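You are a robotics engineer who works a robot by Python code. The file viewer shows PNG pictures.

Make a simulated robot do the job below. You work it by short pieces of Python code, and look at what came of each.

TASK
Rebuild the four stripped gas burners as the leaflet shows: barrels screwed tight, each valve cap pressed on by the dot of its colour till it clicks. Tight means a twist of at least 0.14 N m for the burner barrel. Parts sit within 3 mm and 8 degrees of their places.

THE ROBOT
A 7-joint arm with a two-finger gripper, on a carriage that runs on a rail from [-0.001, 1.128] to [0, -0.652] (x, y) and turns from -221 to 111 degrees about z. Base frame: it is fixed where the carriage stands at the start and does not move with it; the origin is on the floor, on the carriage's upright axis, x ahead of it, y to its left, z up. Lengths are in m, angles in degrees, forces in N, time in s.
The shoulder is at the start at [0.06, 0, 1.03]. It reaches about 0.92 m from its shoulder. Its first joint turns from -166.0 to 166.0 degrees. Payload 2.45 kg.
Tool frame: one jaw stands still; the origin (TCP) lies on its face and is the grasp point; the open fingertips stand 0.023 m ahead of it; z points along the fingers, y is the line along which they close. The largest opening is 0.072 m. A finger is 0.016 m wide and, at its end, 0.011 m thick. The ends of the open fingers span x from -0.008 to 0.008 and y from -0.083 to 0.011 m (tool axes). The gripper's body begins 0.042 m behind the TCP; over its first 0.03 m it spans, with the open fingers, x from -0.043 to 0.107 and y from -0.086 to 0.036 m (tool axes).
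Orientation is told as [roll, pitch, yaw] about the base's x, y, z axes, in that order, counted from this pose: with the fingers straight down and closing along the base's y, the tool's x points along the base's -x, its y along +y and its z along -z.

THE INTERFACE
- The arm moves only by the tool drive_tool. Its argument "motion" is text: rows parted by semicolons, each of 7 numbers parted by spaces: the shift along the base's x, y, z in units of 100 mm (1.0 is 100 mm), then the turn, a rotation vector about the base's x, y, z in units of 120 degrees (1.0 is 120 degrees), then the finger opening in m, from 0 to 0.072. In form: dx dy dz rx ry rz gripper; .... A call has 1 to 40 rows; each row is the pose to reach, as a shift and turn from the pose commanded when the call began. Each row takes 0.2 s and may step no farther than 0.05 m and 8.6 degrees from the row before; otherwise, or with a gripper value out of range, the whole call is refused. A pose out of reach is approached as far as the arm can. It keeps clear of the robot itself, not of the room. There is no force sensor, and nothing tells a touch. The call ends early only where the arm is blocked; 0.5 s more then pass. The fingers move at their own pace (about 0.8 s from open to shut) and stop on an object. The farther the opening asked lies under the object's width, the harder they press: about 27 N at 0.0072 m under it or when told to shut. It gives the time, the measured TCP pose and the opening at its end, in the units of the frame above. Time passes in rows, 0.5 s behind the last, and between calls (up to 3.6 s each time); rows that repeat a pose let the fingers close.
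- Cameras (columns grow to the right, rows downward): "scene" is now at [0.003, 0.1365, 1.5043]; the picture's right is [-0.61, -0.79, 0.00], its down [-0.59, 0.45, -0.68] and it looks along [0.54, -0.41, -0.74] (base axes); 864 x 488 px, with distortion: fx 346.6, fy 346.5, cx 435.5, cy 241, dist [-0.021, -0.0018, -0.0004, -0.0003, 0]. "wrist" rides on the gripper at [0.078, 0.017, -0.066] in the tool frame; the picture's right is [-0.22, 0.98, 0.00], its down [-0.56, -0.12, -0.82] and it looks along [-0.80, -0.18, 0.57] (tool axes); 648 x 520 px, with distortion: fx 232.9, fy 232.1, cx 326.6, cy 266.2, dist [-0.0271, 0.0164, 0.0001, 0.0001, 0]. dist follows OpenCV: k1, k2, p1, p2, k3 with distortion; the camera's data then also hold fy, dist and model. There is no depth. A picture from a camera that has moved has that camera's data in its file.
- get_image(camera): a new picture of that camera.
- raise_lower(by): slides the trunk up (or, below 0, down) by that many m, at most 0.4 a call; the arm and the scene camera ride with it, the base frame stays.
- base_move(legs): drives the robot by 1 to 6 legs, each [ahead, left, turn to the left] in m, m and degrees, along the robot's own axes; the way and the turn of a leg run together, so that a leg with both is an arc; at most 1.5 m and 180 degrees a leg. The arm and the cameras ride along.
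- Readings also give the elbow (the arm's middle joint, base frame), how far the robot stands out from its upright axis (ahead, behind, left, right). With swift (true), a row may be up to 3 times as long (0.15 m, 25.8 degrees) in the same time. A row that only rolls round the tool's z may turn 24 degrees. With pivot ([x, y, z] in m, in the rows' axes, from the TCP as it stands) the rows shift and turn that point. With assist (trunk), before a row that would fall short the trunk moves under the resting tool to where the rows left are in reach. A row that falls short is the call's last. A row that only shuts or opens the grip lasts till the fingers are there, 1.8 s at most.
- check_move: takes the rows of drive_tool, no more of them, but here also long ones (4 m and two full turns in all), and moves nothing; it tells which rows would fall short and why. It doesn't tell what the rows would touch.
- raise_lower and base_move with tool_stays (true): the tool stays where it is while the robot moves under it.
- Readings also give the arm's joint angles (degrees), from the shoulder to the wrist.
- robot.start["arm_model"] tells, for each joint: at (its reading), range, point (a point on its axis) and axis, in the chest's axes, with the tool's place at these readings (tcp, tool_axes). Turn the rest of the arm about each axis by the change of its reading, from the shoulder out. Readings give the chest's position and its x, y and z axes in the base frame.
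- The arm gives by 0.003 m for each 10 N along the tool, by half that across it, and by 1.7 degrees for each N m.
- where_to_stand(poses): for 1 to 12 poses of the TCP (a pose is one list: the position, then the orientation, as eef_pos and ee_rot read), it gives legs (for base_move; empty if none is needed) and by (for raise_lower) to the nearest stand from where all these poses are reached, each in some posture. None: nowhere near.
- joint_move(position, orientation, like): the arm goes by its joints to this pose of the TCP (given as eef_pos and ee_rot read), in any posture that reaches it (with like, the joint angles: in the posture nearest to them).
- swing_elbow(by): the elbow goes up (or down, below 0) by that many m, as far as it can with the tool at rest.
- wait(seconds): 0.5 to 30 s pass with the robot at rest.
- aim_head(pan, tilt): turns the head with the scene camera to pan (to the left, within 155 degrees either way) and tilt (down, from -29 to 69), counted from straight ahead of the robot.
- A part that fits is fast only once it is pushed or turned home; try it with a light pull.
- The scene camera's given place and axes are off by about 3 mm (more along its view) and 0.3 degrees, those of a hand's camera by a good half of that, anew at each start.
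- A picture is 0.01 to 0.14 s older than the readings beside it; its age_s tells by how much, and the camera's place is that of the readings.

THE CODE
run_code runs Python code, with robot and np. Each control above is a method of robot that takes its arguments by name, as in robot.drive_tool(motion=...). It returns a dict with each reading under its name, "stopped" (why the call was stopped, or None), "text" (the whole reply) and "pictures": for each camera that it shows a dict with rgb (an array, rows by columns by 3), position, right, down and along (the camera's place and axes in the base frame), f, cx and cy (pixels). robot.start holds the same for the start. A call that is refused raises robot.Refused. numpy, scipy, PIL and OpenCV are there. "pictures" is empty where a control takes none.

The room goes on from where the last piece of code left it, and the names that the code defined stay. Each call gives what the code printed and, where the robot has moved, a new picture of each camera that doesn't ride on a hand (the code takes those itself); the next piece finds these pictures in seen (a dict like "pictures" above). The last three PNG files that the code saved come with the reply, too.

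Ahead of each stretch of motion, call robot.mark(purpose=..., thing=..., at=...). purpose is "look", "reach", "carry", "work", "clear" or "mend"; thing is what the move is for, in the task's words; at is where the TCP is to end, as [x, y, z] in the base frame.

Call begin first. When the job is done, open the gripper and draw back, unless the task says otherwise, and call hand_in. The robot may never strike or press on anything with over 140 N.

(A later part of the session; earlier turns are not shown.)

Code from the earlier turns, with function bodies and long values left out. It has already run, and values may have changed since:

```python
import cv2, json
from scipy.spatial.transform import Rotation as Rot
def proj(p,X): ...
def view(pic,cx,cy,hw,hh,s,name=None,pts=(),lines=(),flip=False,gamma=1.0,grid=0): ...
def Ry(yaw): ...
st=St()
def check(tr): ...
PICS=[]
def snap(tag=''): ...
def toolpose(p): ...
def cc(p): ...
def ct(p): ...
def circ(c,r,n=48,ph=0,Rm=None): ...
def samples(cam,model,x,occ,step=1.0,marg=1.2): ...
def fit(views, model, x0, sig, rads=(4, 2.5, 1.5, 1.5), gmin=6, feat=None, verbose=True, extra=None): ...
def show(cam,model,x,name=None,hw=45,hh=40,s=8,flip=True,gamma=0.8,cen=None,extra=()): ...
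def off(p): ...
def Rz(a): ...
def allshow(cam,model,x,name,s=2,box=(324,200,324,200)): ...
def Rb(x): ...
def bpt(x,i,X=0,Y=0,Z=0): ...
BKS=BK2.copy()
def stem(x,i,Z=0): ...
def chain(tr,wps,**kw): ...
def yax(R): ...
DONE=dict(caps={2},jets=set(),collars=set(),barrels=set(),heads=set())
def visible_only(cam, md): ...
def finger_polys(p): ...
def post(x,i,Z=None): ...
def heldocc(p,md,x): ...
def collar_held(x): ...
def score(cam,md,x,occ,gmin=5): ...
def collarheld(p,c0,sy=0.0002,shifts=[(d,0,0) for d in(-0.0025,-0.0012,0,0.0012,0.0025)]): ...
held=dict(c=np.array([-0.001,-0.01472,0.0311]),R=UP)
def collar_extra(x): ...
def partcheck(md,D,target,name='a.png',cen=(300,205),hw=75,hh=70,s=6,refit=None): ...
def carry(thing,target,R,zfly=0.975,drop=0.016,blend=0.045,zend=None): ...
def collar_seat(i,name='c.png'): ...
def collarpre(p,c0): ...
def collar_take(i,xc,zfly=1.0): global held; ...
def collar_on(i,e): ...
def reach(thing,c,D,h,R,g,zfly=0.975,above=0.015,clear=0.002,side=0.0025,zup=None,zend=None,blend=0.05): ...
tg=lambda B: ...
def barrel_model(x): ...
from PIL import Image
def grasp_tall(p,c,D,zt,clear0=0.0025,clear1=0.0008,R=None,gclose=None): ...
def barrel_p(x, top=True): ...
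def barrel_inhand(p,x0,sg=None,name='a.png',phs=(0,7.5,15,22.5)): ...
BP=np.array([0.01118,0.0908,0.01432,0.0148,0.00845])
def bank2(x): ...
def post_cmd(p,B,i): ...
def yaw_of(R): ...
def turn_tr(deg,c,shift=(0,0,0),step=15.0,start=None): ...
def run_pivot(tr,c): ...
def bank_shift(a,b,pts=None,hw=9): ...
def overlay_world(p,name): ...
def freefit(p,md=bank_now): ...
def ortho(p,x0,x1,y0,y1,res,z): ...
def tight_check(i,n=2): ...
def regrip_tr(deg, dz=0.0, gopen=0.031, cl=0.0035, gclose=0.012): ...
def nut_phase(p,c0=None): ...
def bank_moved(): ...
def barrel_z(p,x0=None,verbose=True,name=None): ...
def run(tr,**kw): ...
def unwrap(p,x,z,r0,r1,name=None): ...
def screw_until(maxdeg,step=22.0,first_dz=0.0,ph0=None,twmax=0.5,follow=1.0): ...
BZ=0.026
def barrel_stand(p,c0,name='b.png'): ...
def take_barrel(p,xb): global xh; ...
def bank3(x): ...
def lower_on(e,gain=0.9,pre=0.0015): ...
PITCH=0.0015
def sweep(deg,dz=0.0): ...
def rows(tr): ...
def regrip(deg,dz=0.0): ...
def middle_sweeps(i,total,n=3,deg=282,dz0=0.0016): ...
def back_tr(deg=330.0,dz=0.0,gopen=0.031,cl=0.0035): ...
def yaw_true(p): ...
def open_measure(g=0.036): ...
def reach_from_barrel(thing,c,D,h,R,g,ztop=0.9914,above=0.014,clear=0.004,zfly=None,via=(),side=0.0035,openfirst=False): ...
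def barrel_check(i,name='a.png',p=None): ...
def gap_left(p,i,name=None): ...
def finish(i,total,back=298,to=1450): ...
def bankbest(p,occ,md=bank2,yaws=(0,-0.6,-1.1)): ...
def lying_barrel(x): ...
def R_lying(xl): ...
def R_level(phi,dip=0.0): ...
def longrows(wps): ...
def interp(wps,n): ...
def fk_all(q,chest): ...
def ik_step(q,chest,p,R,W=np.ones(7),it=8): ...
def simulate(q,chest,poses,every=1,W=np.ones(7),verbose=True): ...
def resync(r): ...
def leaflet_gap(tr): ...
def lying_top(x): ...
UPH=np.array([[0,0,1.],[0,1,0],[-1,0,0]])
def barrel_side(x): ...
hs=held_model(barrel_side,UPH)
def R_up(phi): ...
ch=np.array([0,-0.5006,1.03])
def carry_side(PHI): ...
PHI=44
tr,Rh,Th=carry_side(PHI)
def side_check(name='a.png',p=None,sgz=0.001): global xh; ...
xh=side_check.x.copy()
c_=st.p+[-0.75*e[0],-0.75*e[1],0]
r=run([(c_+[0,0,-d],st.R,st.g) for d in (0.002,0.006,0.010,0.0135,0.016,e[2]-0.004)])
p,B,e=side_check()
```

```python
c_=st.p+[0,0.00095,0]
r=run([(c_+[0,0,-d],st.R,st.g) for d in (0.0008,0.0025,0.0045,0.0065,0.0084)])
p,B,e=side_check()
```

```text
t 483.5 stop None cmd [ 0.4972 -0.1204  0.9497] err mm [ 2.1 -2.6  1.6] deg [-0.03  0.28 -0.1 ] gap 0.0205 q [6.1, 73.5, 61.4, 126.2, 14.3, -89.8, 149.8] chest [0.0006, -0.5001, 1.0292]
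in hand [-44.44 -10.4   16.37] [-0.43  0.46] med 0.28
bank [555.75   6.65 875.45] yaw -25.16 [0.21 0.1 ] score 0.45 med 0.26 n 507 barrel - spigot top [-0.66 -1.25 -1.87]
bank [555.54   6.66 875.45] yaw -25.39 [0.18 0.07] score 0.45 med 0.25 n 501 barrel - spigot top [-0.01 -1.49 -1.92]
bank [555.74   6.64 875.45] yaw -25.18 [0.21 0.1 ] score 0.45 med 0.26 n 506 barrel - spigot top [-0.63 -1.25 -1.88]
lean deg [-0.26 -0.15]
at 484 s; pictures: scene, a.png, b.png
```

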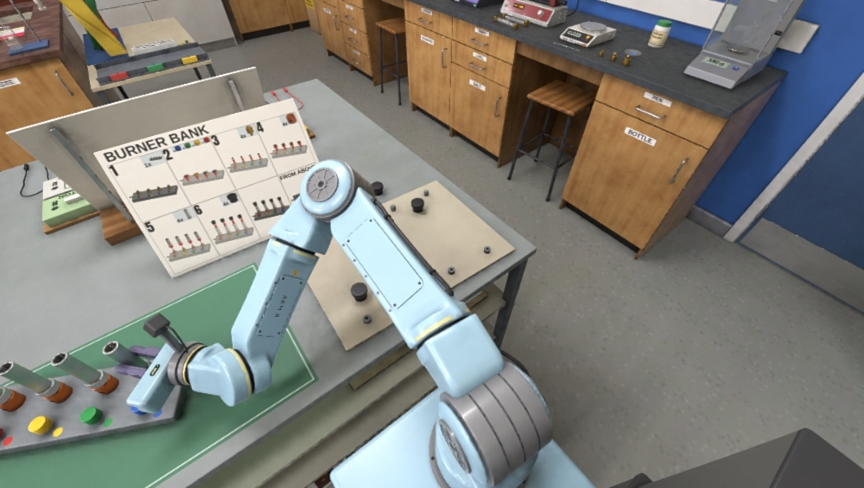

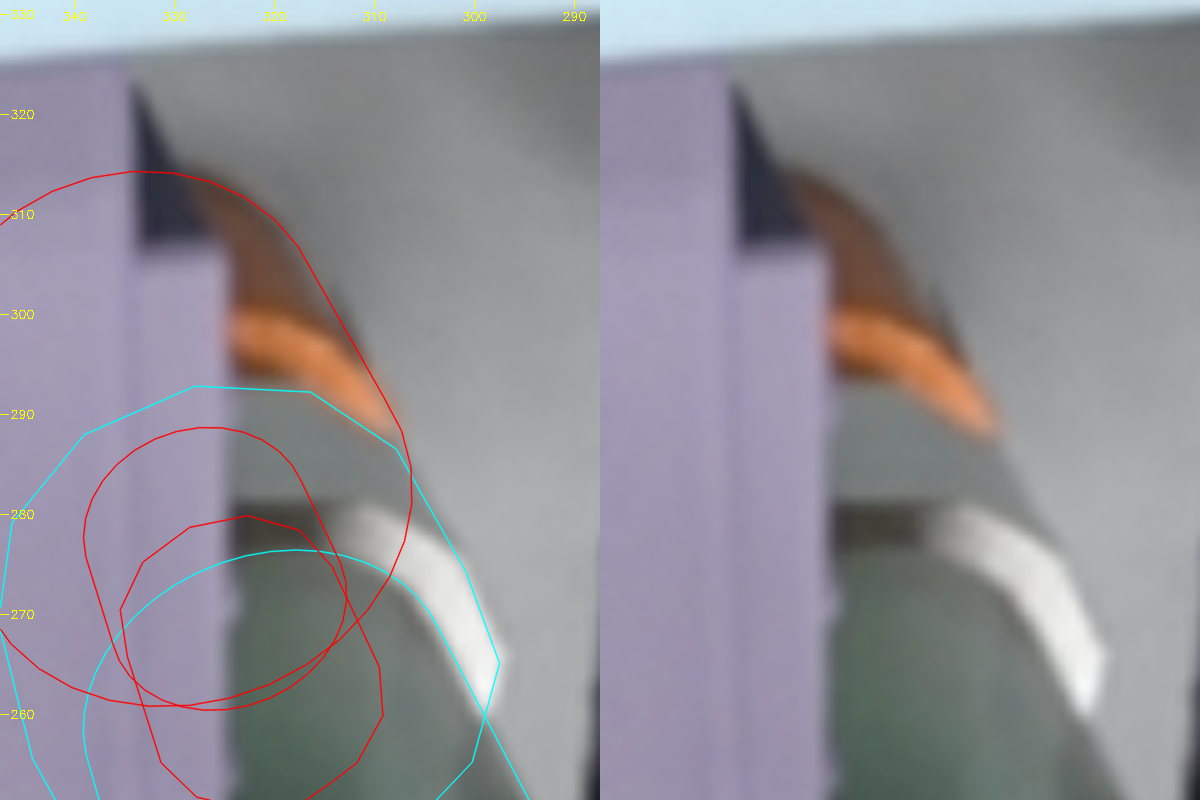

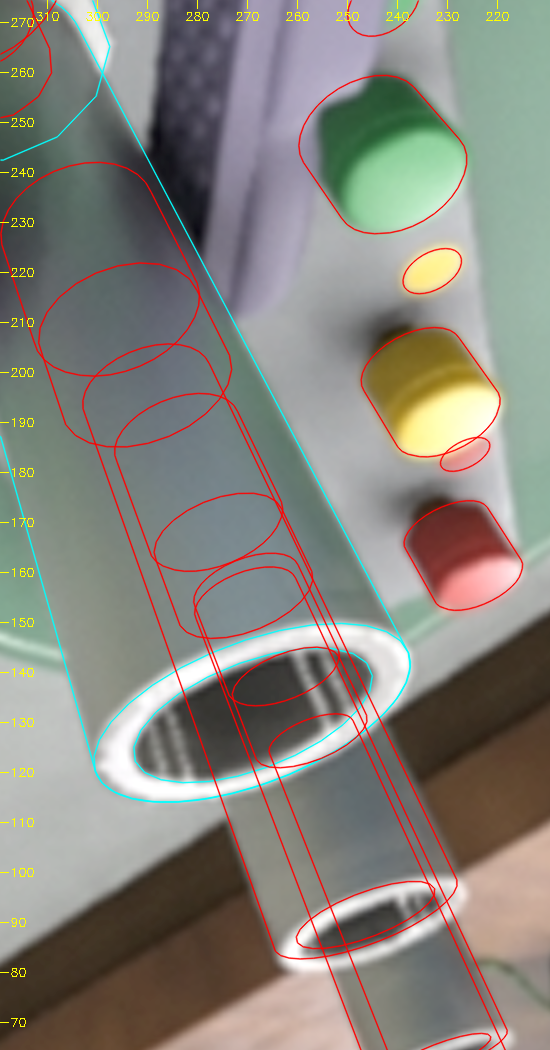

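```python
def side_fit(p,x):
    c=cc(p);occ=finger_polys(p)+heldocc(p,hs,x)[:2]
    def md(y):
        out=bank2(y)
        for i in DONE['barrels']: out.append(dict(X=circ(bpt(y,i,Z=BZ+BP[1]),BP[4],24,Rm=Rb(y)),hid=[],k=('bore',i)))
        return out
    sg=np.zeros(21);sg[:4]=[.003,.003,.002,.004];sg[19:]=0.003;best=[]
    for d in ([0,0,0],[.002,0,0],[0,.002,0],[.002,.002,0],[0,0,.002],[.002,.002,.002],[.002,0,.002],[0,.002,.002],[.001,.001,-.001],[.002,.002,.003],[.003,.003,.002]):
        x0=BKS.copy();x0[:3]+=d;m=visible_only(c,md)
        B=fit([(c,occ)],m,x0,sg,rads=(3,2,1.5,1.2),verbose=False);best.append((score(c,m,B,occ),B,fit.med,fit.n))
    best.sort(key=lambda t:t[0]);pt,Rt=toolpose(p)
    for sc_,B,med,n in best[:4]: print('bank',np.round(B[:3]*1000,2),'yaw %.2f'%np.degrees(B[3]),np.round(np.degrees(B[19:]),2),'score %.3f med %.2f n %d'%(sc_,med,n),'barrel - spigot top',np.round((pt+Rt@x[:3]-post(B,3,0.0357))*1000,2))
    B=best[0][1];ex=[(np.vstack([q,q[:1]]),(255,0,0)) for q in samples(c,visible_only(c,md),B,[])[1]]
    return show(ct(p),hs,x,None,hw=45,hh=110,s=5,cen=(255,160),extra=ex)
Image.fromarray(np.hstack([side_fit(PICS[-2],xh),side_fit(PICS[-1],side_check.x)])).save('a.png')
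view(seen['scene'],80,365,85,50,8,'c.png');None
```

```text
bank [555.22   4.74 875.37] yaw -25.13 [-0.12 -0.11] score 0.407 med 0.29 n 518 barrel - spigot top [-0.04 -1.11  3.65]
bank [555.22   4.75 875.37] yaw -25.14 [-0.11 -0.11] score 0.407 med 0.25 n 520 barrel - spigot top [-0.04 -1.12  3.65]
bank [555.21   4.74 875.37] yaw -25.14 [-0.12 -0.11] score 0.408 med 0.24 n 519 barrel - spigot top [-0.03 -1.11  3.65]
bank [555.23   4.8  875.34] yaw -25.14 [-0.12 -0.1 ] score 0.408 med 0.27 n 521 barrel - spigot top [-0.05 -1.17  3.66]
bank [555.39   4.99 876.93] yaw -25.21 [-0.09 -0.14] score 0.403 med 0.29 n 541 barrel - spigot top [-0.06  0.18 -3.72]
bank [555.39   5.   876.92] yaw -25.22 [-0.09 -0.14] score 0.403 med 0.29 n 542 barrel - spigot top [-0.06  0.17 -3.71]
bank [555.39   5.01 876.92] yaw -25.22 [-0.09 -0.14] score 0.403 med 0.29 n 542 barrel - spigot top [-0.05  0.15 -3.72]
bank [555.4    5.01 876.92] yaw -25.22 [-0.09 -0.14] score 0.404 med 0.25 n 541 barrel - spigot top [-0.05  0.14 -3.71]
at 484 s; pictures: a.png, c.png
```

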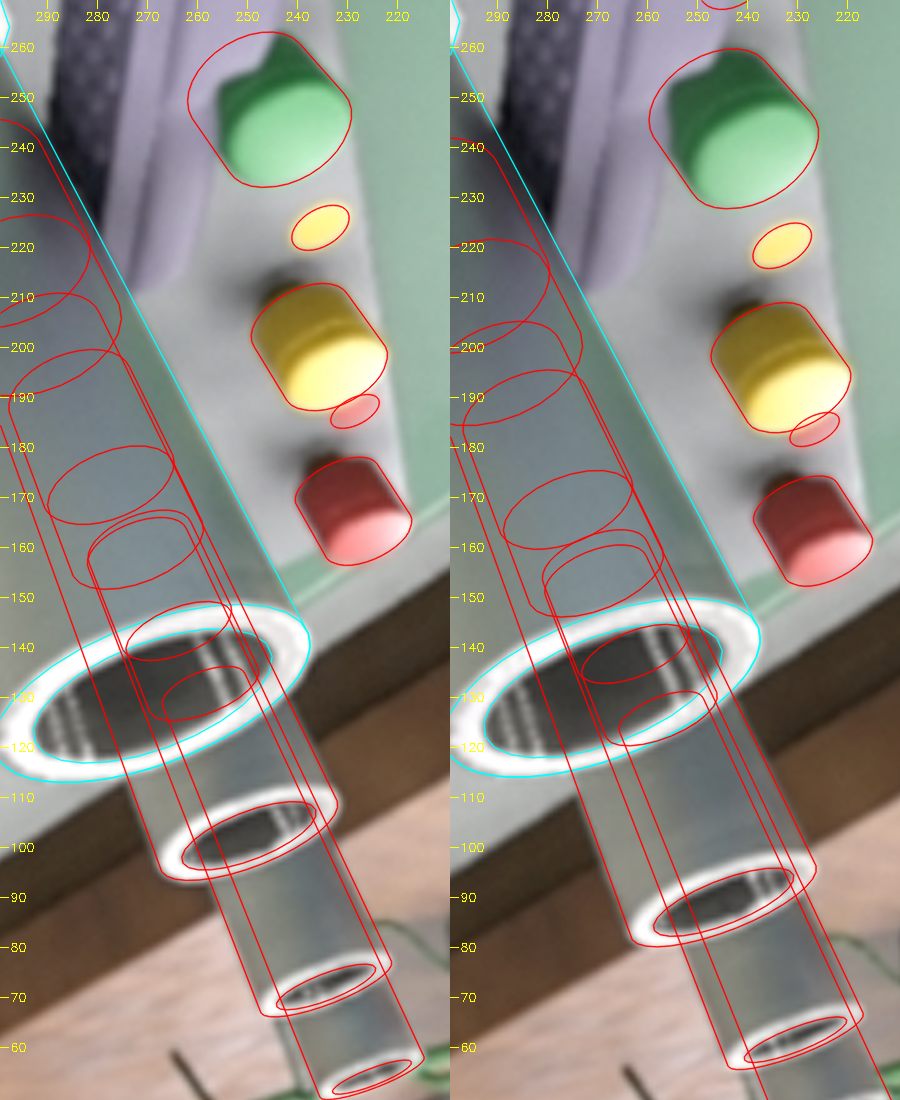

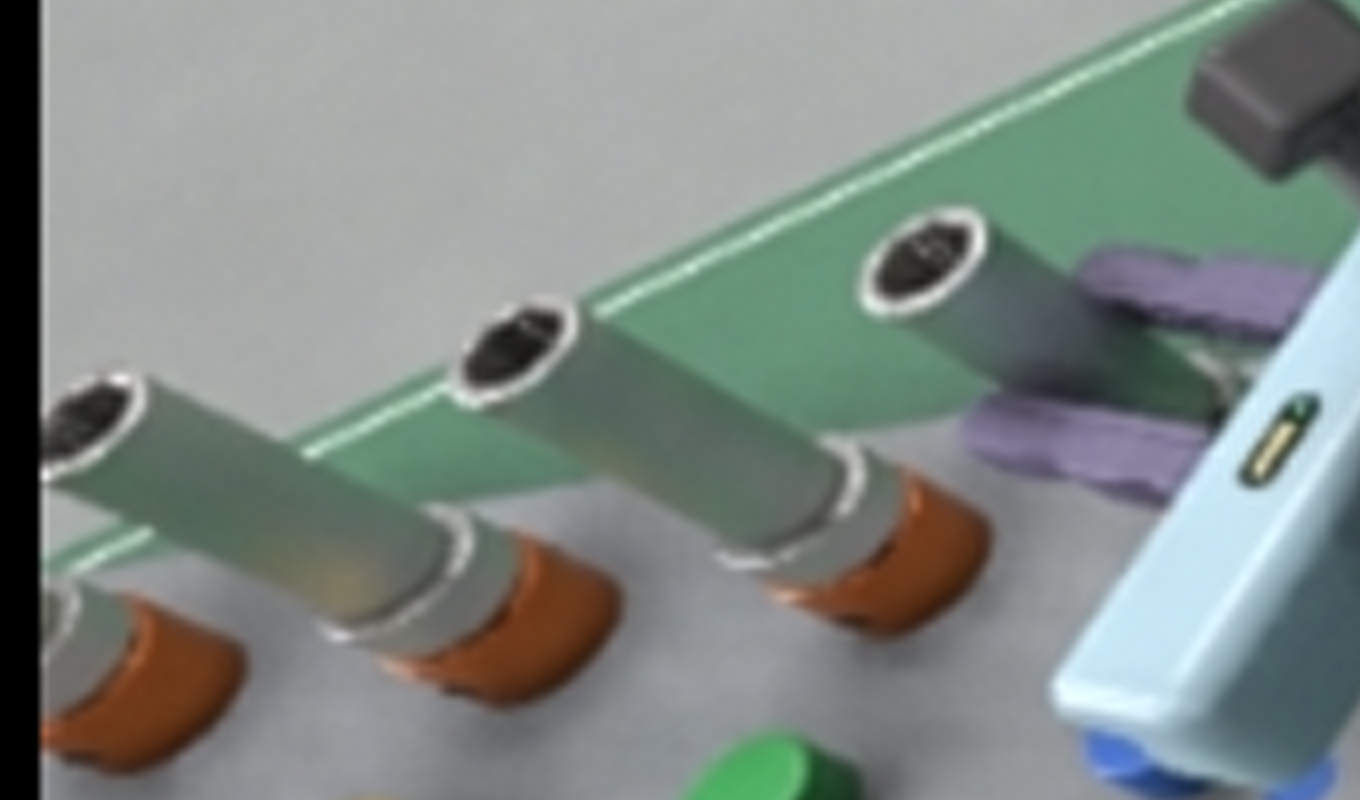

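```python
A3=st.p+st.R@side_check.x[:3];print('axis in commanded frame',A3,post(BKS,3))
HP=np.array([[x,y,z] for x in(-.02,.02) for y in(-.086,-0.045,0,.036) for z in(-.042,-.075)]+[[x,y,z] for x in (0.05,0.08,0.107) for y in(-0.005,0.036) for z in (-0.042,-0.09)]+[[x,y,z] for x in(-.008,.008) for y in(0.012,0,-0.036,-0.048) for z in (0.0245,0,-0.02)]+[[0.06*np.cos(t),0.06*np.sin(t),-0.09] for t in np.arange(0,6.28,0.5)])
def barrel_gap(p_,R,tops=(0.9914,0.9914,0.9914,0.9975),rad=0.0115,pts=None):
    X=(HP if pts is None else pts)@R.T+p_;m=[]
    for i,zt in enumerate(tops):
        d=np.maximum(np.linalg.norm(X[:,:2]-post(BKS,i)[:2],axis=1)-rad,0);m.append(np.hypot(d,np.maximum(X[:,2]-zt,0)).min())
    return min(m)
s0=st.p+yax(st.R)*0.005+[0,0,0.002]
back=s0-st.R[:,2]*0.045+[0,0,0.10]
tr=chain([(st.p+[0,0,0.001],st.R,st.g),(st.p+[0,0,0.001],st.R,0.036),(s0,st.R,0.036)],[(s0-st.R[:,2]*0.028+[0,0,0.025],),(back,)],blend=0.02,v1=0.012)
check(tr);print([round(barrel_gap(a,R)*1000) for a,R,g in tr])
q1=simulate(st.r['joint angles'],ch,tr,verbose=False)[-1];print(np.round(q1))
for YW in (150,190,215):
    Rv=Ry(YW);pre=np.r_[A3[:2],0.9975+0.014+0.023]+yax(Rv)*0.016
    for seed in ([10,40,40,95,-60,75,-150+190-YW],[25,50,65,95,-75,80,-150+190-YW]):
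        q2,err=ik_step(seed,ch,pre,Rv,it=60)
        path=[fk_all(q1+(q2-q1)*t,ch) for t in np.linspace(0,1,21)]
        print(YW,np.round(q2),'gap',[round(barrel_gap(T[:3,3],T[:3,:3])*1000) for T,P,_ in path][::2],'tcp z',[round(T[2,3],3) for T,P,_ in path][::4],'dev',round(max(np.linalg.norm(T[:3,3]-(back+(pre-back)*t)) for (T,P,_),t in zip(path,np.linspace(0,1,21))),3))
```

```text
axis in commanded frame [ 0.5021 -0.1019  0.9051] [ 0.5028 -0.104   0.9104]
8 rows: every row is in reach
[1, 1, 4, 2, 11, 20, 39, 53]
[ 13.  60.  72. 136.  25. -87. 150.]
150 [ -14.   45.   49.   80.  -58.   83. -107.] gap [53, 37, 42, 43, 28, 0, 0, 7, 14, 7, 13] tcp z [np.float64(1.052), np.float64(1.033), np.float64(1.01), np.float64(0.99), np.float64(0.992), np.float64(1.034)] dev 0.117
150 [  -8.   52.   65.   80.  -75.   92. -102.] gap [53, 47, 62, 58, 42, 9, 0, 25, 24, 13, 13] tcp z [np.float64(1.052), np.float64(1.049), np.float64(1.034), np.float64(1.011), np.float64(1.004), np.float64(1.034)] dev 0.126
190 [ -14.   46.   48.   79.  -59.   84. -149.] gap [53, 36, 40, 35, 3, 0, 6, 2, 9, 0, 13] tcp z [np.float64(1.052), np.float64(1.032), np.float64(1.009), np.float64(0.989), np.float64(0.991), np.float64(1.034)] dev 0.117
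190 [  -8.   53.   64.   79.  -75.   92. -144.] gap [53, 47, 60, 48, 14, 7, 26, 11, 24, 0, 13] tcp z [np.float64(1.052), np.float64(1.049), np.float64(1.034), np.float64(1.01), np.float64(1.003), np.float64(1.034)] dev 0.126
215 [  -9.   54.   65.   77.  -77.   94. -170.] gap [53, 47, 59, 41, 3, 9, 30, 3, 25, 0, 13] tcp z [np.float64(1.052), np.float64(1.049), np.float64(1.035), np.float64(1.011), np.float64(1.004), np.float64(1.034)] dev 0.127
215 [  -9.   53.   64.   77.  -75.   93. -171.] gap [53, 46, 58, 40, 1, 8, 29, 4, 24, 0, 13] tcp z [np.float64(1.052), np.float64(1.048), np.float64(1.033), np.float64(1.01), np.float64(1.003), np.float64(1.035)] dev 0.126
at 484 s; pictures: scene
```

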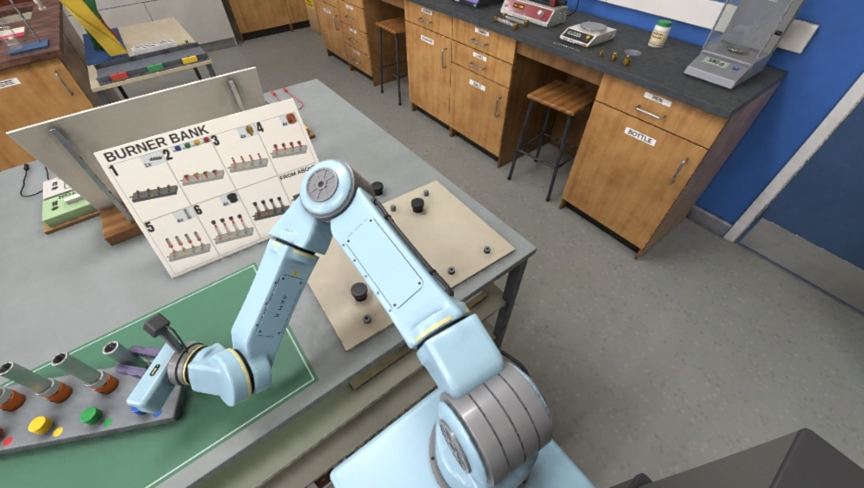

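```python
from scipy.optimize import minimize
YW=190;Rv=Ry(YW);pre=np.r_[A3[:2],0.9975+0.014+0.023]+yax(Rv)*0.016
s0=st.p+yax(st.R)*0.005+[0,0,0.002];w1=s0-st.R[:,2]*0.03+[0,0,0.03];w2=s0-st.R[:,2]*0.035+[0,0,0.085]
q0=np.array(st.r['joint angles'])
def wps_of(v):
    R1=Rot.from_rotvec(np.radians(v[:3])).as_matrix()@st.R;R2=Ry(v[3])
    return [(w1,st.R),((w2+pre)/2+[0,0,0.012],R1),(pre+[0,0,0.008],R2)]
def cost(v,W=np.ones(7),ret=False):
    fine=interp([(s0,st.R)]+wps_of(v),[3,9,9]);qs=np.array([q0]+simulate(q0,ch,fine,verbose=False,W=W));d=np.diff(qs,axis=0)
    ang=sum(Rot.from_matrix(b[1]@a[1].T).magnitude() for a,b in zip(fine[:-1],fine[1:]))
    c=np.sqrt((d**2).sum(1)).sum()+3*np.abs(d).max()+np.degrees(ang)+(1000 if qs[-1,5]<0 else 0)+3*max(0,qs[:,6].max()-160)
    return (c,qs) if ret else c
cands=[]
for a in (60,75,90,105):
  for el in (25,40,55):
    for y2 in (-130,-100,-70):
        R1=Rot.from_rotvec(R_level(a)[:,1]*np.radians(-el)).as_matrix()@R_level(a)
        if R1[2,2]>0: R1=Rot.from_rotvec(R_level(a)[:,1]*np.radians(el)).as_matrix()@R_level(a)
        v=np.r_[np.degrees(Rot.from_matrix(R1@st.R.T).as_rotvec()),y2];cands.append((cost(v),a,el,y2,v))
cands.sort(key=lambda t:t[0]);print([(round(c[0]),)+c[1:4] for c in cands[:6]])
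sol=minimize(cost,cands[0][4],method='Nelder-Mead',options=dict(maxfev=250,initial_simplex=cands[0][4]+np.vstack([np.zeros(4),8*np.eye(4)])));vbest=sol.x
c_,qs=cost(vbest,ret=True);print(np.round(vbest),c_);print(np.round(qs[::3]))
for W in ([1,1,1,1,2,2,2],[2,2,2,2,1,1,1],[1,1,0.5,1,1,1,1]): c_,qs=cost(vbest,np.array(W,float),True);print(W,np.round(qs[-1]),np.abs(np.diff(qs,axis=0)).max().round(1))
```

```text
[(363, 75, 40, -100), (365, 75, 25, -100), (372, 75, 25, -70), (372, 75, 40, -70), (374, 75, 55, -100), (379, 75, 40, -130)]
[-32.  13.  27. -91.] 357.47521103978494
[[  6.  74.  61. 126.  14. -90. 150.]
 [  9.  70.  65. 132.  18. -92. 150.]
 [ 12.  57.  64. 130.  14. -64. 144.]
 [ 14.  47.  63. 125.   8. -35. 138.]
 [ 14.  41.  63. 116.   1.  -7. 131.]
 [ -2.  33.  44. 105.  -5.  21. 128.]
 [-18.  33.  29.  92. -20.  49. 127.]
 [-28.  39.  22.  78. -37.  78. 120.]]
[1, 1, 1, 1, 2, 2, 2] [-26.  40.  25.  78. -39.  78. 122.] 10.0
[2, 2, 2, 2, 1, 1, 1] [-30.  39.  18.  78. -34.  77. 119.] 9.8
[1, 1, 0.5, 1, 1, 1, 1] [-25.  40.  27.  78. -41.  79. 123.] 10.0
at 484 s; pictures: none, as the robot has not moved
```

```python
pre[2]=1.040
w=wps_of(vbest);w[-1]=(pre,w[-1][1]);w[1]=(w[1][0]+[0,0,0.004],w[1][1])
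t0=[(st.p+[0,0,0.001],st.R,0.036),(s0,st.R,0.036)]
tr=chain(t0,w,blend=0.02,v1=0.02,wmax=7.0,v0=0.008)
Rl=tr[-1][1];y0=yaw_of(Rl);n=12
roll=[(pre,Rz(np.radians((YW-y0)*k/n))@Rl,0.036) for k in range(1,n+1)]
print(len(tr),(YW-y0)/n,[round(barrel_gap(a,R)*1000) for a,R,g in tr+roll])
qs=simulate(q0,ch,interp([(a,R) for a,R,g in tr+roll],[2]*(len(tr)+n-1)),verbose=False);print(np.round(qs[-1]),np.abs(np.diff(qs,axis=0)).max(0).round(1)*2)
ck=robot.check_move(motion=rows(tr+roll))['text'];print(ck)
assert ck.startswith('every row') and qs[-1][5]>0 and min(barrel_gap(a,R) for a,R,g in tr[5:]+roll)>0.008
robot.mark(purpose='reach',thing='burner barrel',at=[0.504,-0.112,0.976])
try: r=run(tr+roll)
except robot.Refused as ex:
    print('refused',ex);r=run(tr);r=run(roll)
p=snap('b4_above');xb=barrel_stand(p,np.r_[post(BKS,3)[:2]+[0.003,0.001],0.9075])
view(p,324,200,324,200,2,'a.png',flip=True,gamma=0.8);None
```

```text
20 23.38391163545756 [1, 4, 1, 9, 9, 9, 8, 13, 21, 28, 30, 29, 28, 27, 25, 24, 22, 21, 20, 18, 18, 18, 18, 18, 18, 18, 18, 18, 18, 18, 18, 19]
[  -9.   52.   63.   78.  -74.   92. -145.] [ 6.2  6.   7.   4.8  5.8 13.4 23. ]
every row is in reach
Traceback (most recent call last):
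  File "code178", line 10, in <module>
    assert ck.startswith('every row') and qs[-1][5]>0 and min(barrel_gap(a,R) for a,R,g in tr[5:]+roll)>0.008
           ^^^^^^^^^^^^^^^^^^^^^^^^^^^^^^^^^^^^^^^^^^^^^^^^^^^^^^^^^^^^^^^^^^^^^^^^^^^^^^^^^^^^^^^^^^^^^^^^^^
AssertionError
at 484 s; pictures: scene
```

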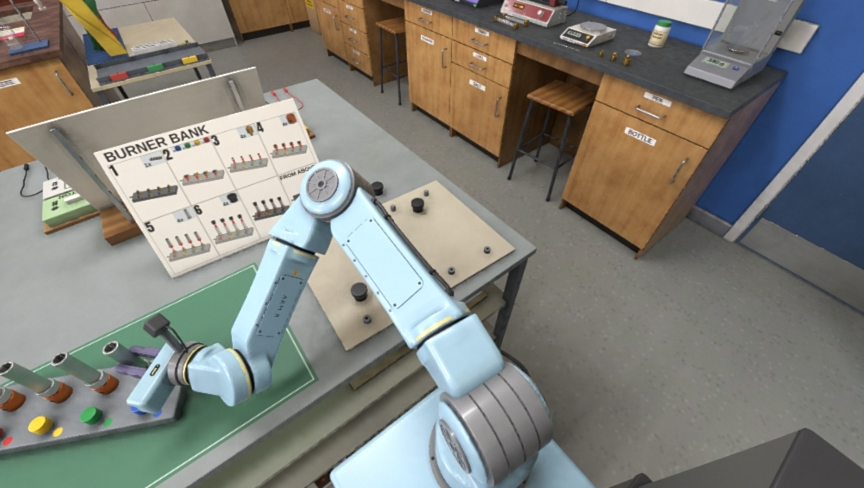

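```python
s0=st.p+yax(st.R)*0.006+[0,0,0.002]
w1=s0-st.R[:,2]*0.04+[0,0,0.04];w2=s0-st.R[:,2]*0.04+[0,0,0.09]
w=wps_of(vbest);w[-1]=(pre,w[-1][1]);w[1]=(w[1][0]+[0,0,0.004],w[1][1])
t0=[(st.p+[0,0,0.001],st.R,0.036),(s0,st.R,0.036)]
tr=chain(t0,w,blend=0.015,v1=0.02,wmax=7.0,v0=0.008)
Rl=tr[-1][1];y0=yaw_of(Rl);n=12
roll=[(pre,Rz(np.radians((YW-y0)*k/n))@Rl,0.036) for k in range(1,n+1)]
print(len(tr),(YW-y0)/n,[round(barrel_gap(a,R)*1000) for a,R,g in tr+roll])
qs=simulate(q0,ch,interp([(a,R) for a,R,g in tr+roll],[2]*(len(tr)+n-1)),verbose=False);print(np.round(qs[-1]),np.abs(np.diff(qs,axis=0)).max(0).round(1)*2)
ck=robot.check_move(motion=rows(tr+roll))['text'];print(ck)
assert ck.startswith('every row') and qs[-1][5]>0 and min(barrel_gap(a,R) for a,R,g in tr[5:]+roll)>0.012
robot.mark(purpose='reach',thing='burner barrel',at=[0.504,-0.112,0.976])
try: r=run(tr+roll)
except robot.Refused as ex:
    print('refused',ex);r=run(tr);r=run(roll)
p=snap('b4_above');xb=barrel_stand(p,np.r_[post(BKS,3)[:2]+[0.003,0.001],0.9075])
view(p,324,200,324,200,2,'a.png',flip=True,gamma=0.8);None
```

```text
20 23.38391163545756 [1, 5, 2, 13, 19, 17, 16, 19, 25, 32, 34, 33, 31, 29, 27, 25, 23, 22, 20, 18, 18, 18, 18, 18, 18, 18, 18, 18, 18, 18, 18, 19]
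[  -9.   52.   63.   78.  -73.   92. -145.] [ 6.4  6.2  7.2  5.   6.  13.8 23. ]
every row is in reach
t 490.5 stop None cmd [ 0.5049 -0.1177  1.04  ] err mm [ 0.8 -2.6  0.3] deg [-0.06 -0.21  0.4 ] gap 0.0365 q [-8.2, 52.5, 64.7, 78.4, -75.3, 93.1, -145.0] chest [0.0006, -0.4999, 1.0292]
barrel [ 506.89 -102.59  909.23] scores [0.32, 0.33, 0.33, 0.58] top in tool [  0.83 -15.79  41.69]
at 490 s; pictures: scene, b.png, a.png
```

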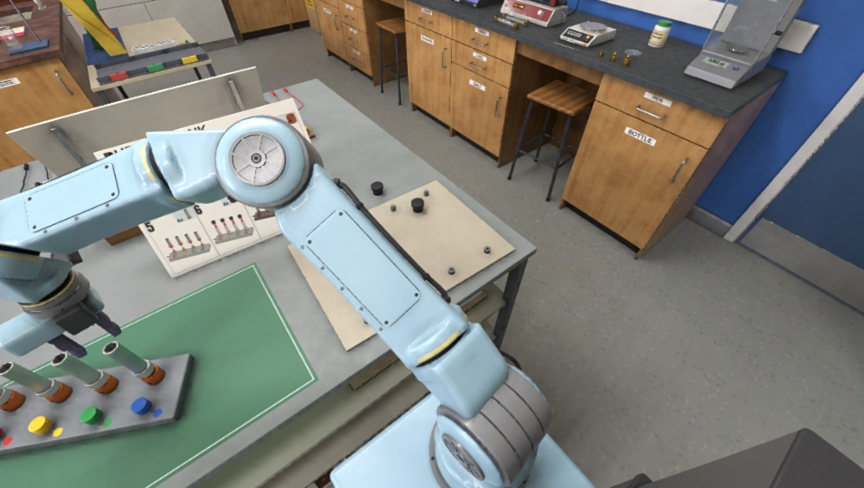

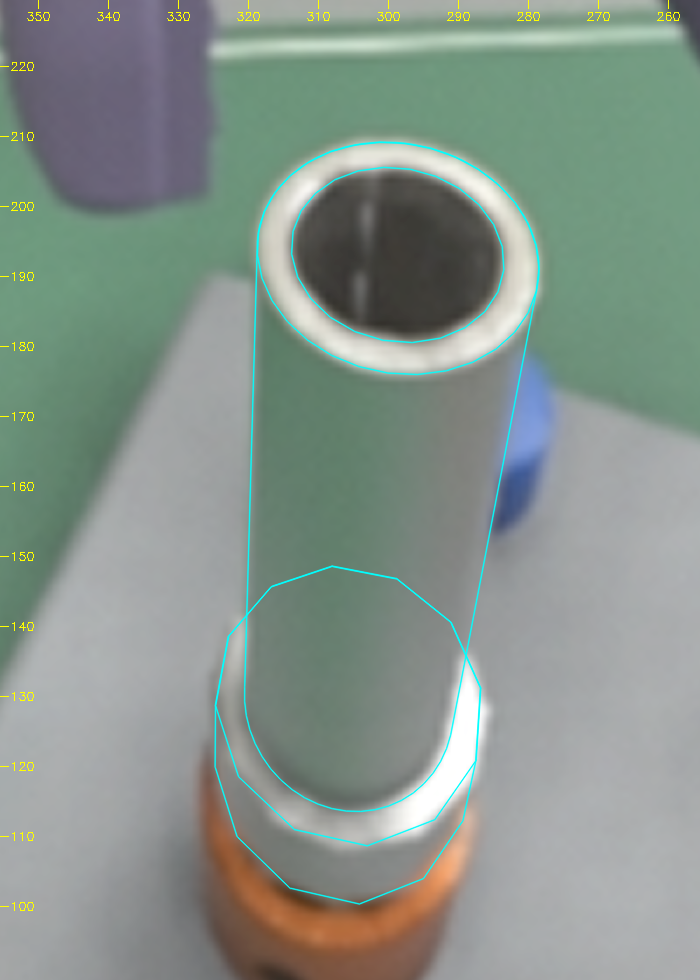

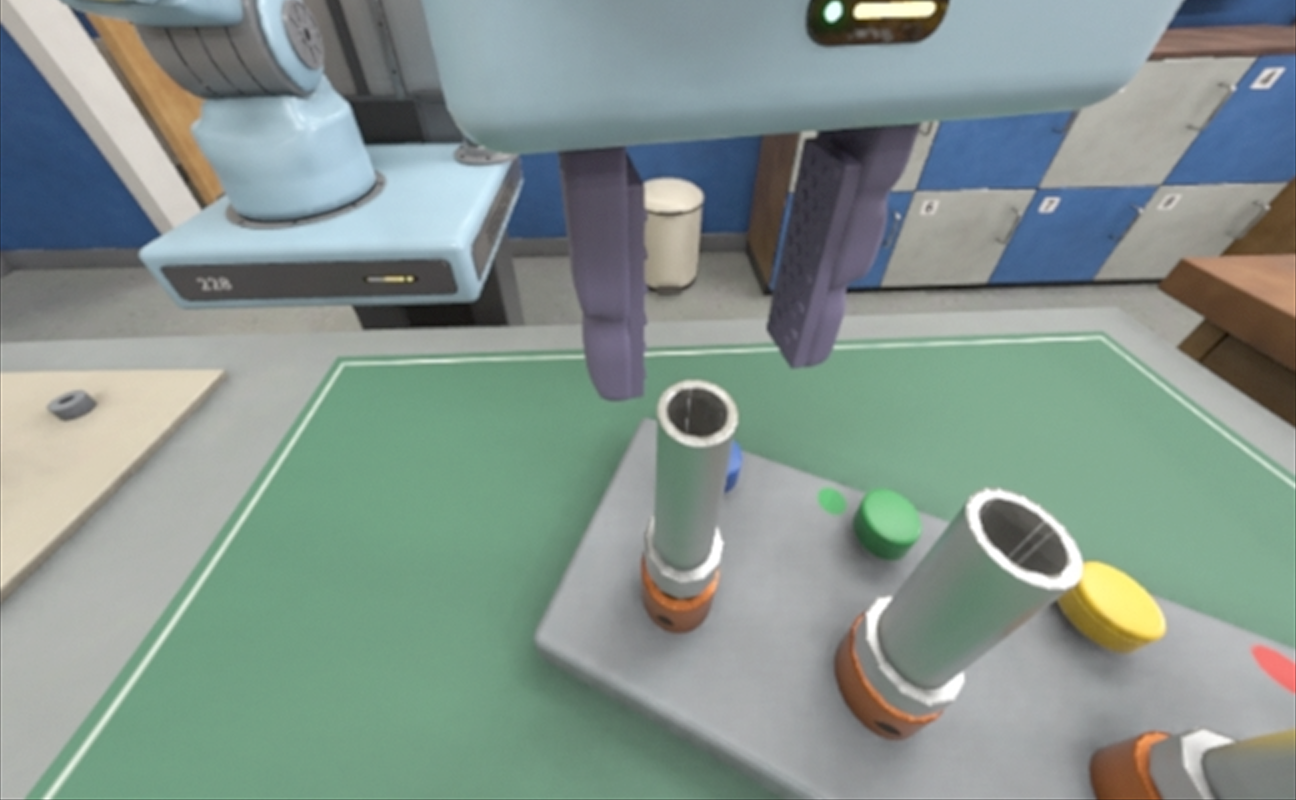

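```python
c0=xb[:3]-st.R@np.array([0.0004,0,0])
r=grasp_tall(p,c0,0.0222,0.045,clear0=0.003,clear1=-0.0003)
p=snap('b4_regrip');held['c']=np.array([0.0005,-0.0105,0.068]);nut_phase.last=nut_phase(p)[0];print(nut_phase.last)
xh=np.r_[held['c'],0,0,BP,np.radians(nut_phase.last)]
xh=barrel_z(p,xh);held['c']=xh[:3].copy();gap_left(p,3,'a.png');print('axis cmd',st.p+st.R@xh[:3],off(p))
```

```text
t 492.6 stop None cmd [ 0.5045 -0.1127  0.9755] err mm [ 1.9 -2.2 -0.5] deg [-0.08 -0.12 -0.1 ] gap 0.0211 q [-8.9, 57.1, 62.3, 82.1, -76.4, 85.3, -138.4] chest [0.0007, -0.4999, 1.0292]
12.462809097859154
  in hand [ -0.37 -10.39  67.52] [-0.12 -0.09] score 0.43
  in hand [ -0.39 -10.38  67.53] [-0.1  -0.09] score 0.44
bank [557.2    4.95 876.21] yaw -25.05 tilt [0.08 0.08] n 886 med 0.22 score 0.43
  nut bottom over bank [ 0.78 -0.01 32.41]
axis cmd [ 0.5024 -0.1025  0.908 ] [ 0.0046 -0.0012  0.0006]
at 493 s; pictures: scene, a.png
```

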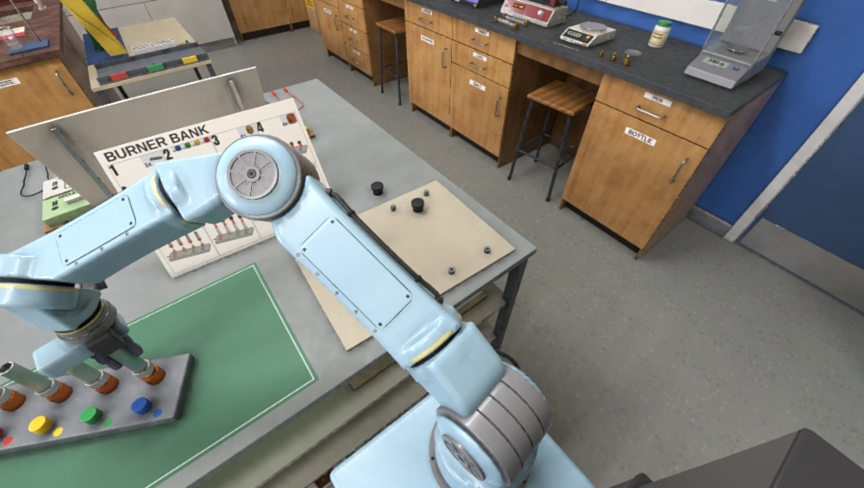

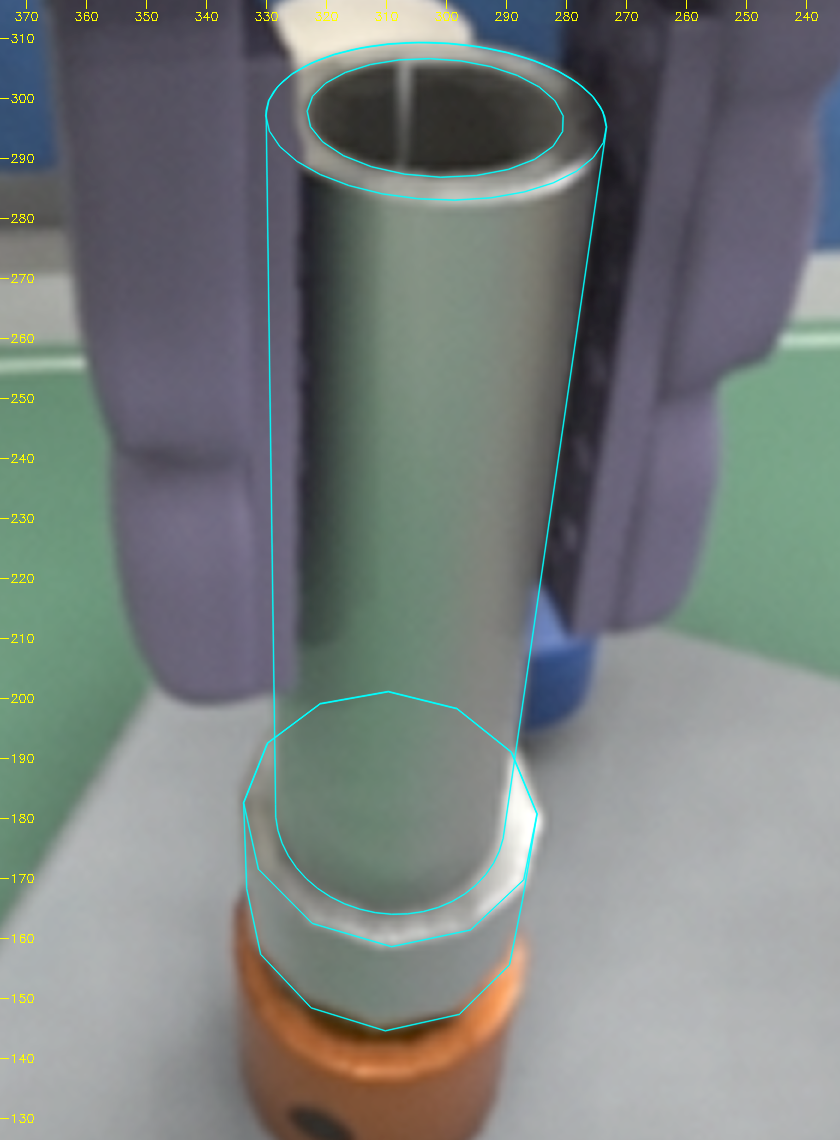

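```python
cpiv=np.array([-0.0008,-0.0104,0.0]);AX=st.p+st.R@cpiv
sc_before=robot.get_image(camera='scene')['pictures']['scene']
def bank_shift(a,b):
    out=[];A=a['rgb'].astype(np.float32).mean(2);B=b['rgb'].astype(np.float32).mean(2)
    for i in range(4):
        u=np.round(np.ravel(proj(a,stem(BKS,i,0.015)))).astype(int);W=np.eye(2,3,dtype=np.float32);cc_=0
        if u[0]>=17:
            sl=np.s_[u[1]-14:u[1]+15,u[0]-16:u[0]+17]
            try: cc_,W=cv2.findTransformECC(A[sl],B[sl],W,cv2.MOTION_TRANSLATION,(3,50,1e-5),None,1)
            except cv2.error: cc_=0
        out.append([*np.round(W[:,2],2).tolist(),round(cc_,3)])
    return out
tr=turn_tr(322,cpiv,shift=(0,0,-PITCH*322/360),step=8.56)
tr=[(a+[0,0,-0.0015*min(1,(k+1)/2)],R,g) for k,(a,R,g) in enumerate(tr)]
ck=robot.check_move(motion=rows(tr))['text'];assert ck.startswith('every row'),ck
robot.mark(purpose='work',thing='burner barrel',at=tr[-1][0].round(3).tolist())
r=run(tr);p=snap('screw');nut_phase.last=nut_phase(p)[0];print(nut_phase.last,bank_moved())
gap_left(p,3,'a.png')
```

```text
t 500.6 stop None cmd [ 0.5102 -0.109   0.9727] err mm [ 0.8 -1.7  1. ] deg [ 0.  -0.  -0.5] gap 0.0211 q [-29.7, 44.2, 19.3, 80.3, -34.4, 68.2, 165.8] chest [-0.0, -0.5011, 1.0282]
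10.391776063560252 (np.float64(0.18788294313711687), array([[ 0.   ,  0.   ,  0.   ],
       [-0.17 ,  0.08 ,  0.992],
       [-0.03 , -0.09 ,  0.993],
       [-0.07 , -0.02 ,  0.971]]))
  in hand [ -0.93 -10.11  67.78] [ 0.05 -0.01] score 0.53
bank [557.98   5.76 875.42] yaw -25.55 tilt [0.07 0.17] n 606 med 0.19 score 0.30
  nut bottom over bank [ 0.1   0.1  30.38]
at 501 s; pictures: scene, a.png
```

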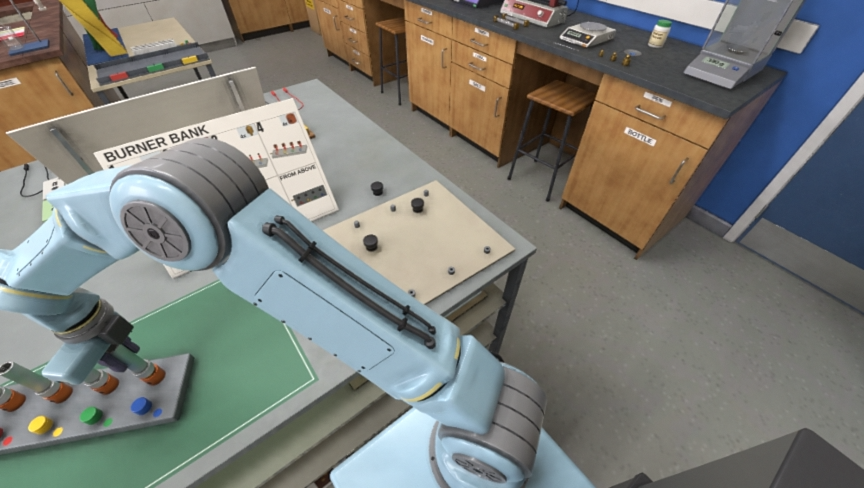

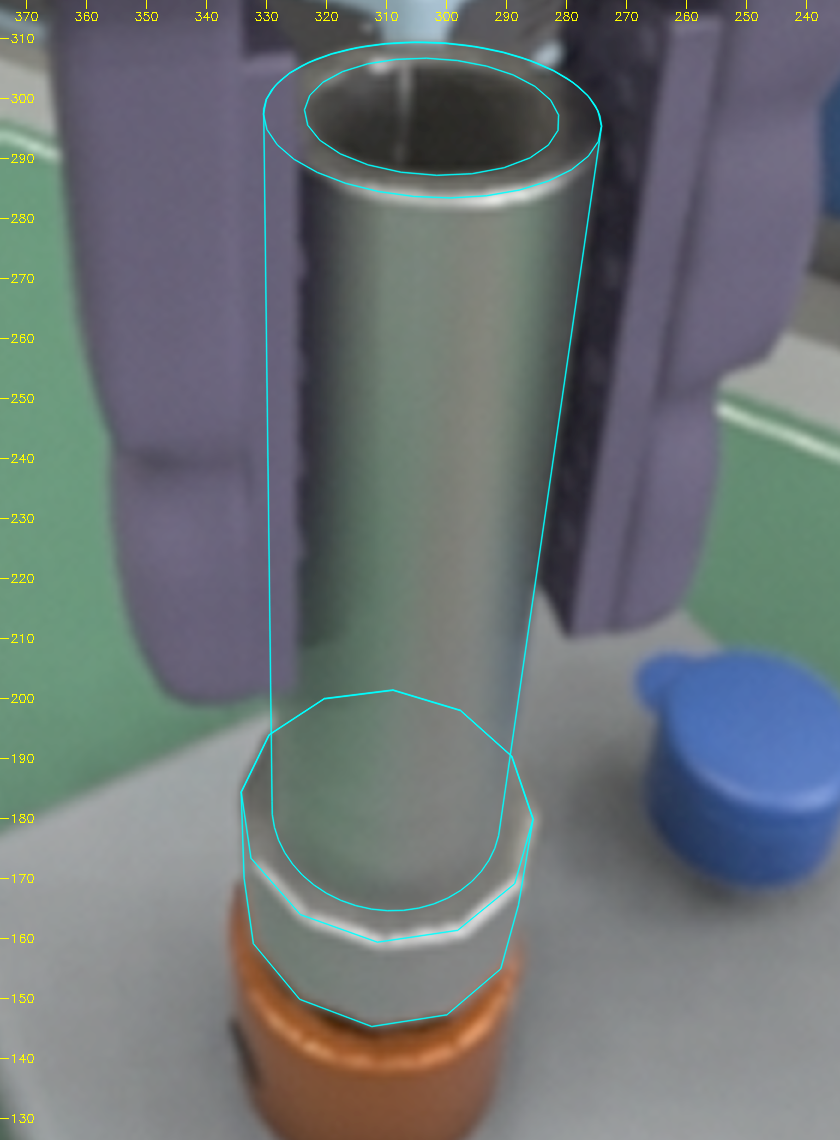

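```python
tot=middle_sweeps(3,322,deg=286,dz0=0.0015)
```

```text
t 509.0 stop None cmd [ 0.4981 -0.1123  0.9742] err mm [ 1.8 -3.2  1.2] deg [-0.  -0.  -0.1] gap 0.0214 q [-9.4, 55.5, 60.2, 83.5, -73.6, 83.0, -101.7] chest [0.0001, -0.5009, 1.0286]
t 516.2 stop None cmd [ 0.5102 -0.109   0.9727] err mm [ 3.1 -1.2  1.1] deg [ 0.15 -0.13 -0.5 ] gap 0.0214 q [-30.2, 44.1, 18.3, 80.3, -33.5, 67.9, 165.4] chest [0.0001, -0.5009, 1.0283]
phase 24.2 bank px 0.42
  in hand [ -1.59 -10.33  68.21] [ 0.06 -0.14] score 0.56
bank [558.03   6.28 875.93] yaw -25.72 tilt [0.09 0.11] n 598 med 0.19 score 0.29
  nut bottom over bank [-0.01  0.08 29.16]
== total 608 expected 29.6
t 524.6 stop None cmd [ 0.4981 -0.1123  0.9729] err mm [ 0.8 -2.2 -0.3] deg [ 0.09 -0.04 -0.1 ] gap 0.0204 q [-9.5, 55.6, 60.2, 83.4, -73.5, 82.9, -101.7] chest [0.0001, -0.5008, 1.028]
t 531.8 stop None cmd [ 0.5102 -0.109   0.9715] err mm [ 0.6 -3.1  1.1] deg [ 0.  -0.  -0.5] gap 0.0204 q [-30.4, 44.1, 17.9, 80.3, -33.2, 67.9, 165.2] chest [-0.0, -0.5009, 1.0277]
phase 9.0 bank px 0.71
  in hand [-0.63 -9.67 67.89] [0.06 0.02] score 0.55
bank [556.33   6.66 876.33] yaw -25.63 tilt [0.08 0.18] n 607 med 0.19 score 0.31
  nut bottom over bank [ 0.06  0.11 28.02]
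== total 894 expected 28.4
t 540.2 stop None cmd [ 0.4981 -0.1123  0.9717] err mm [ 1.1 -2.2 -0.4] deg [-0.04 -0.09 -0.1 ] gap 0.0217 q [-9.7, 55.5, 59.5, 83.7, -73.0, 82.2, -101.5] chest [0.001, -0.5004, 1.0297]
t 547.4 stop None cmd [ 0.5102 -0.109   0.9703] err mm [ 1.5 -2.9  0.2] deg [ 0.22 -0.2  -0.6 ] gap 0.0212 q [-31.8, 43.9, 15.4, 80.7, -30.9, 66.8, 164.1] chest [0.0012, -0.5001, 1.0294]
phase 22.9 bank px 0.25
  in hand [ -0.84 -10.27  67.79] [ 0.05 -0.09] score 0.55
bank [559.53   5.18 876.91] yaw -26.07 tilt [0.12 0.09] n 604 med 0.19 score 0.29
  nut bottom over bank [-0.01  0.09 26.8 ]
== total 1180 expected 27.2
at 547 s; pictures: scene, a.png
```

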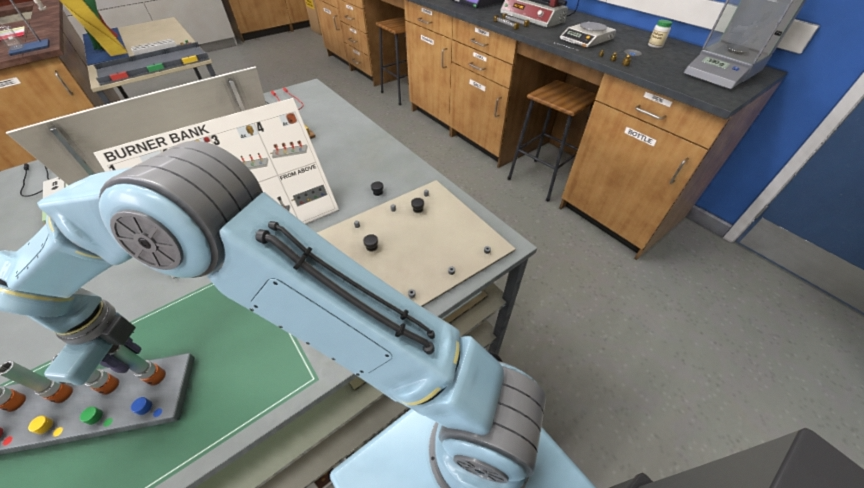

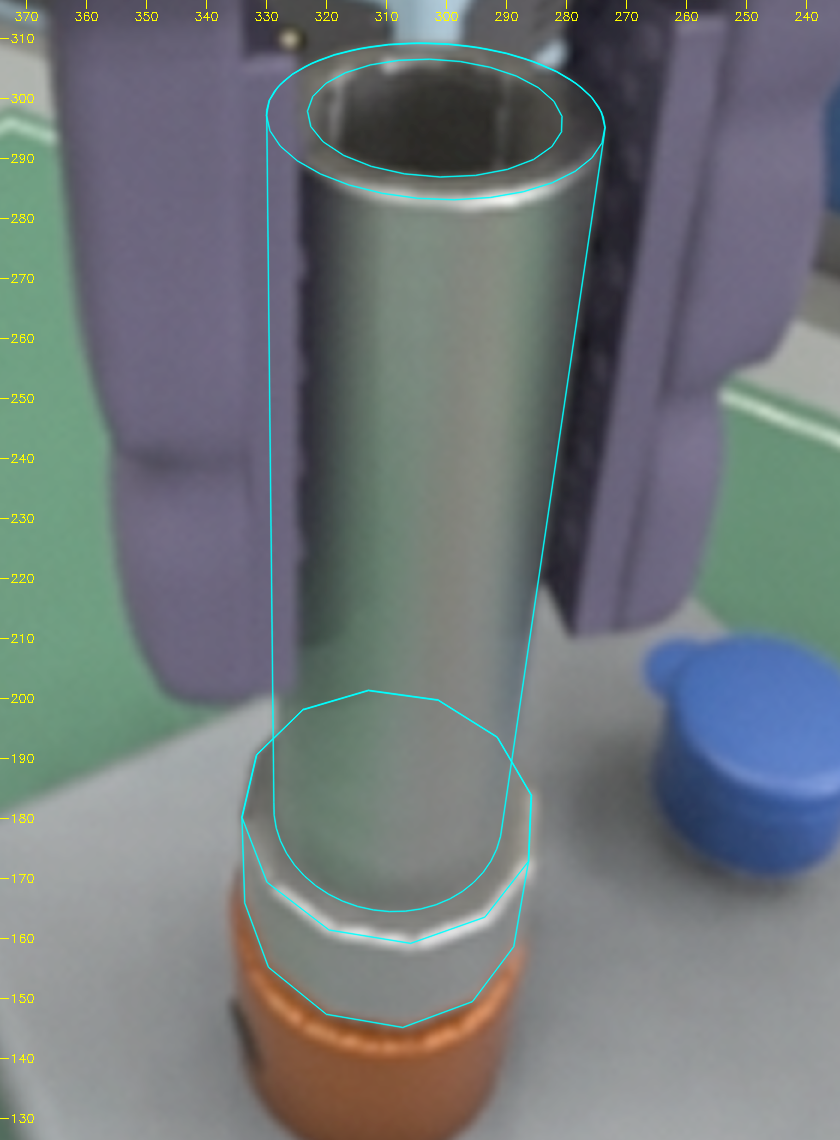

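```python
finish(3,tot,back=298,to=1450)
```

```text
t 556.4 stop None cmd [ 0.5002 -0.1129  0.9705] err mm [ 0.6 -0.6 -0.1] deg [ 0.19 -0.05  0.  ] gap 0.0202 q [-9.5, 55.8, 60.0, 83.3, -73.5, 82.6, -113.8] chest [0.0003, -0.5014, 1.0275]
t 563.2 stop None cmd [ 0.5122 -0.1043  0.9692] err mm [ 1.4 -4.4  0.7] deg [ 0.  -0.   0.3] gap 0.0212 q [-28.5, 45.4, 22.0, 79.4, -37.1, 68.9, 138.7] chest [0.0004, -0.5017, 1.0273]
phase 6.2 bank px 0.77
phase at grip 24.2
turned 12 slip 11.1 twist 0.10 0.22 bank px 0.69 z 969.1 err [ 1.8 -1.6 -0.1] j7 149 gap 21.6 None
[[0.0, 0.0, 0.0], [-0.69, -0.05, 1.0], [-0.57, -0.22, 0.98], [-0.37, -0.33, 0.84]]
  in hand [ -0.41 -10.55  68.07] [0.07 0.01] score 0.56
bank [557.63   6.8  876.08] yaw -26.10 tilt [ 0.01 -0.  ] n 251 med 0.19 score 0.62
  nut bottom over bank [-0.74 -0.2  24.31]
at 564 s; pictures: scene, c.png, a.png
```

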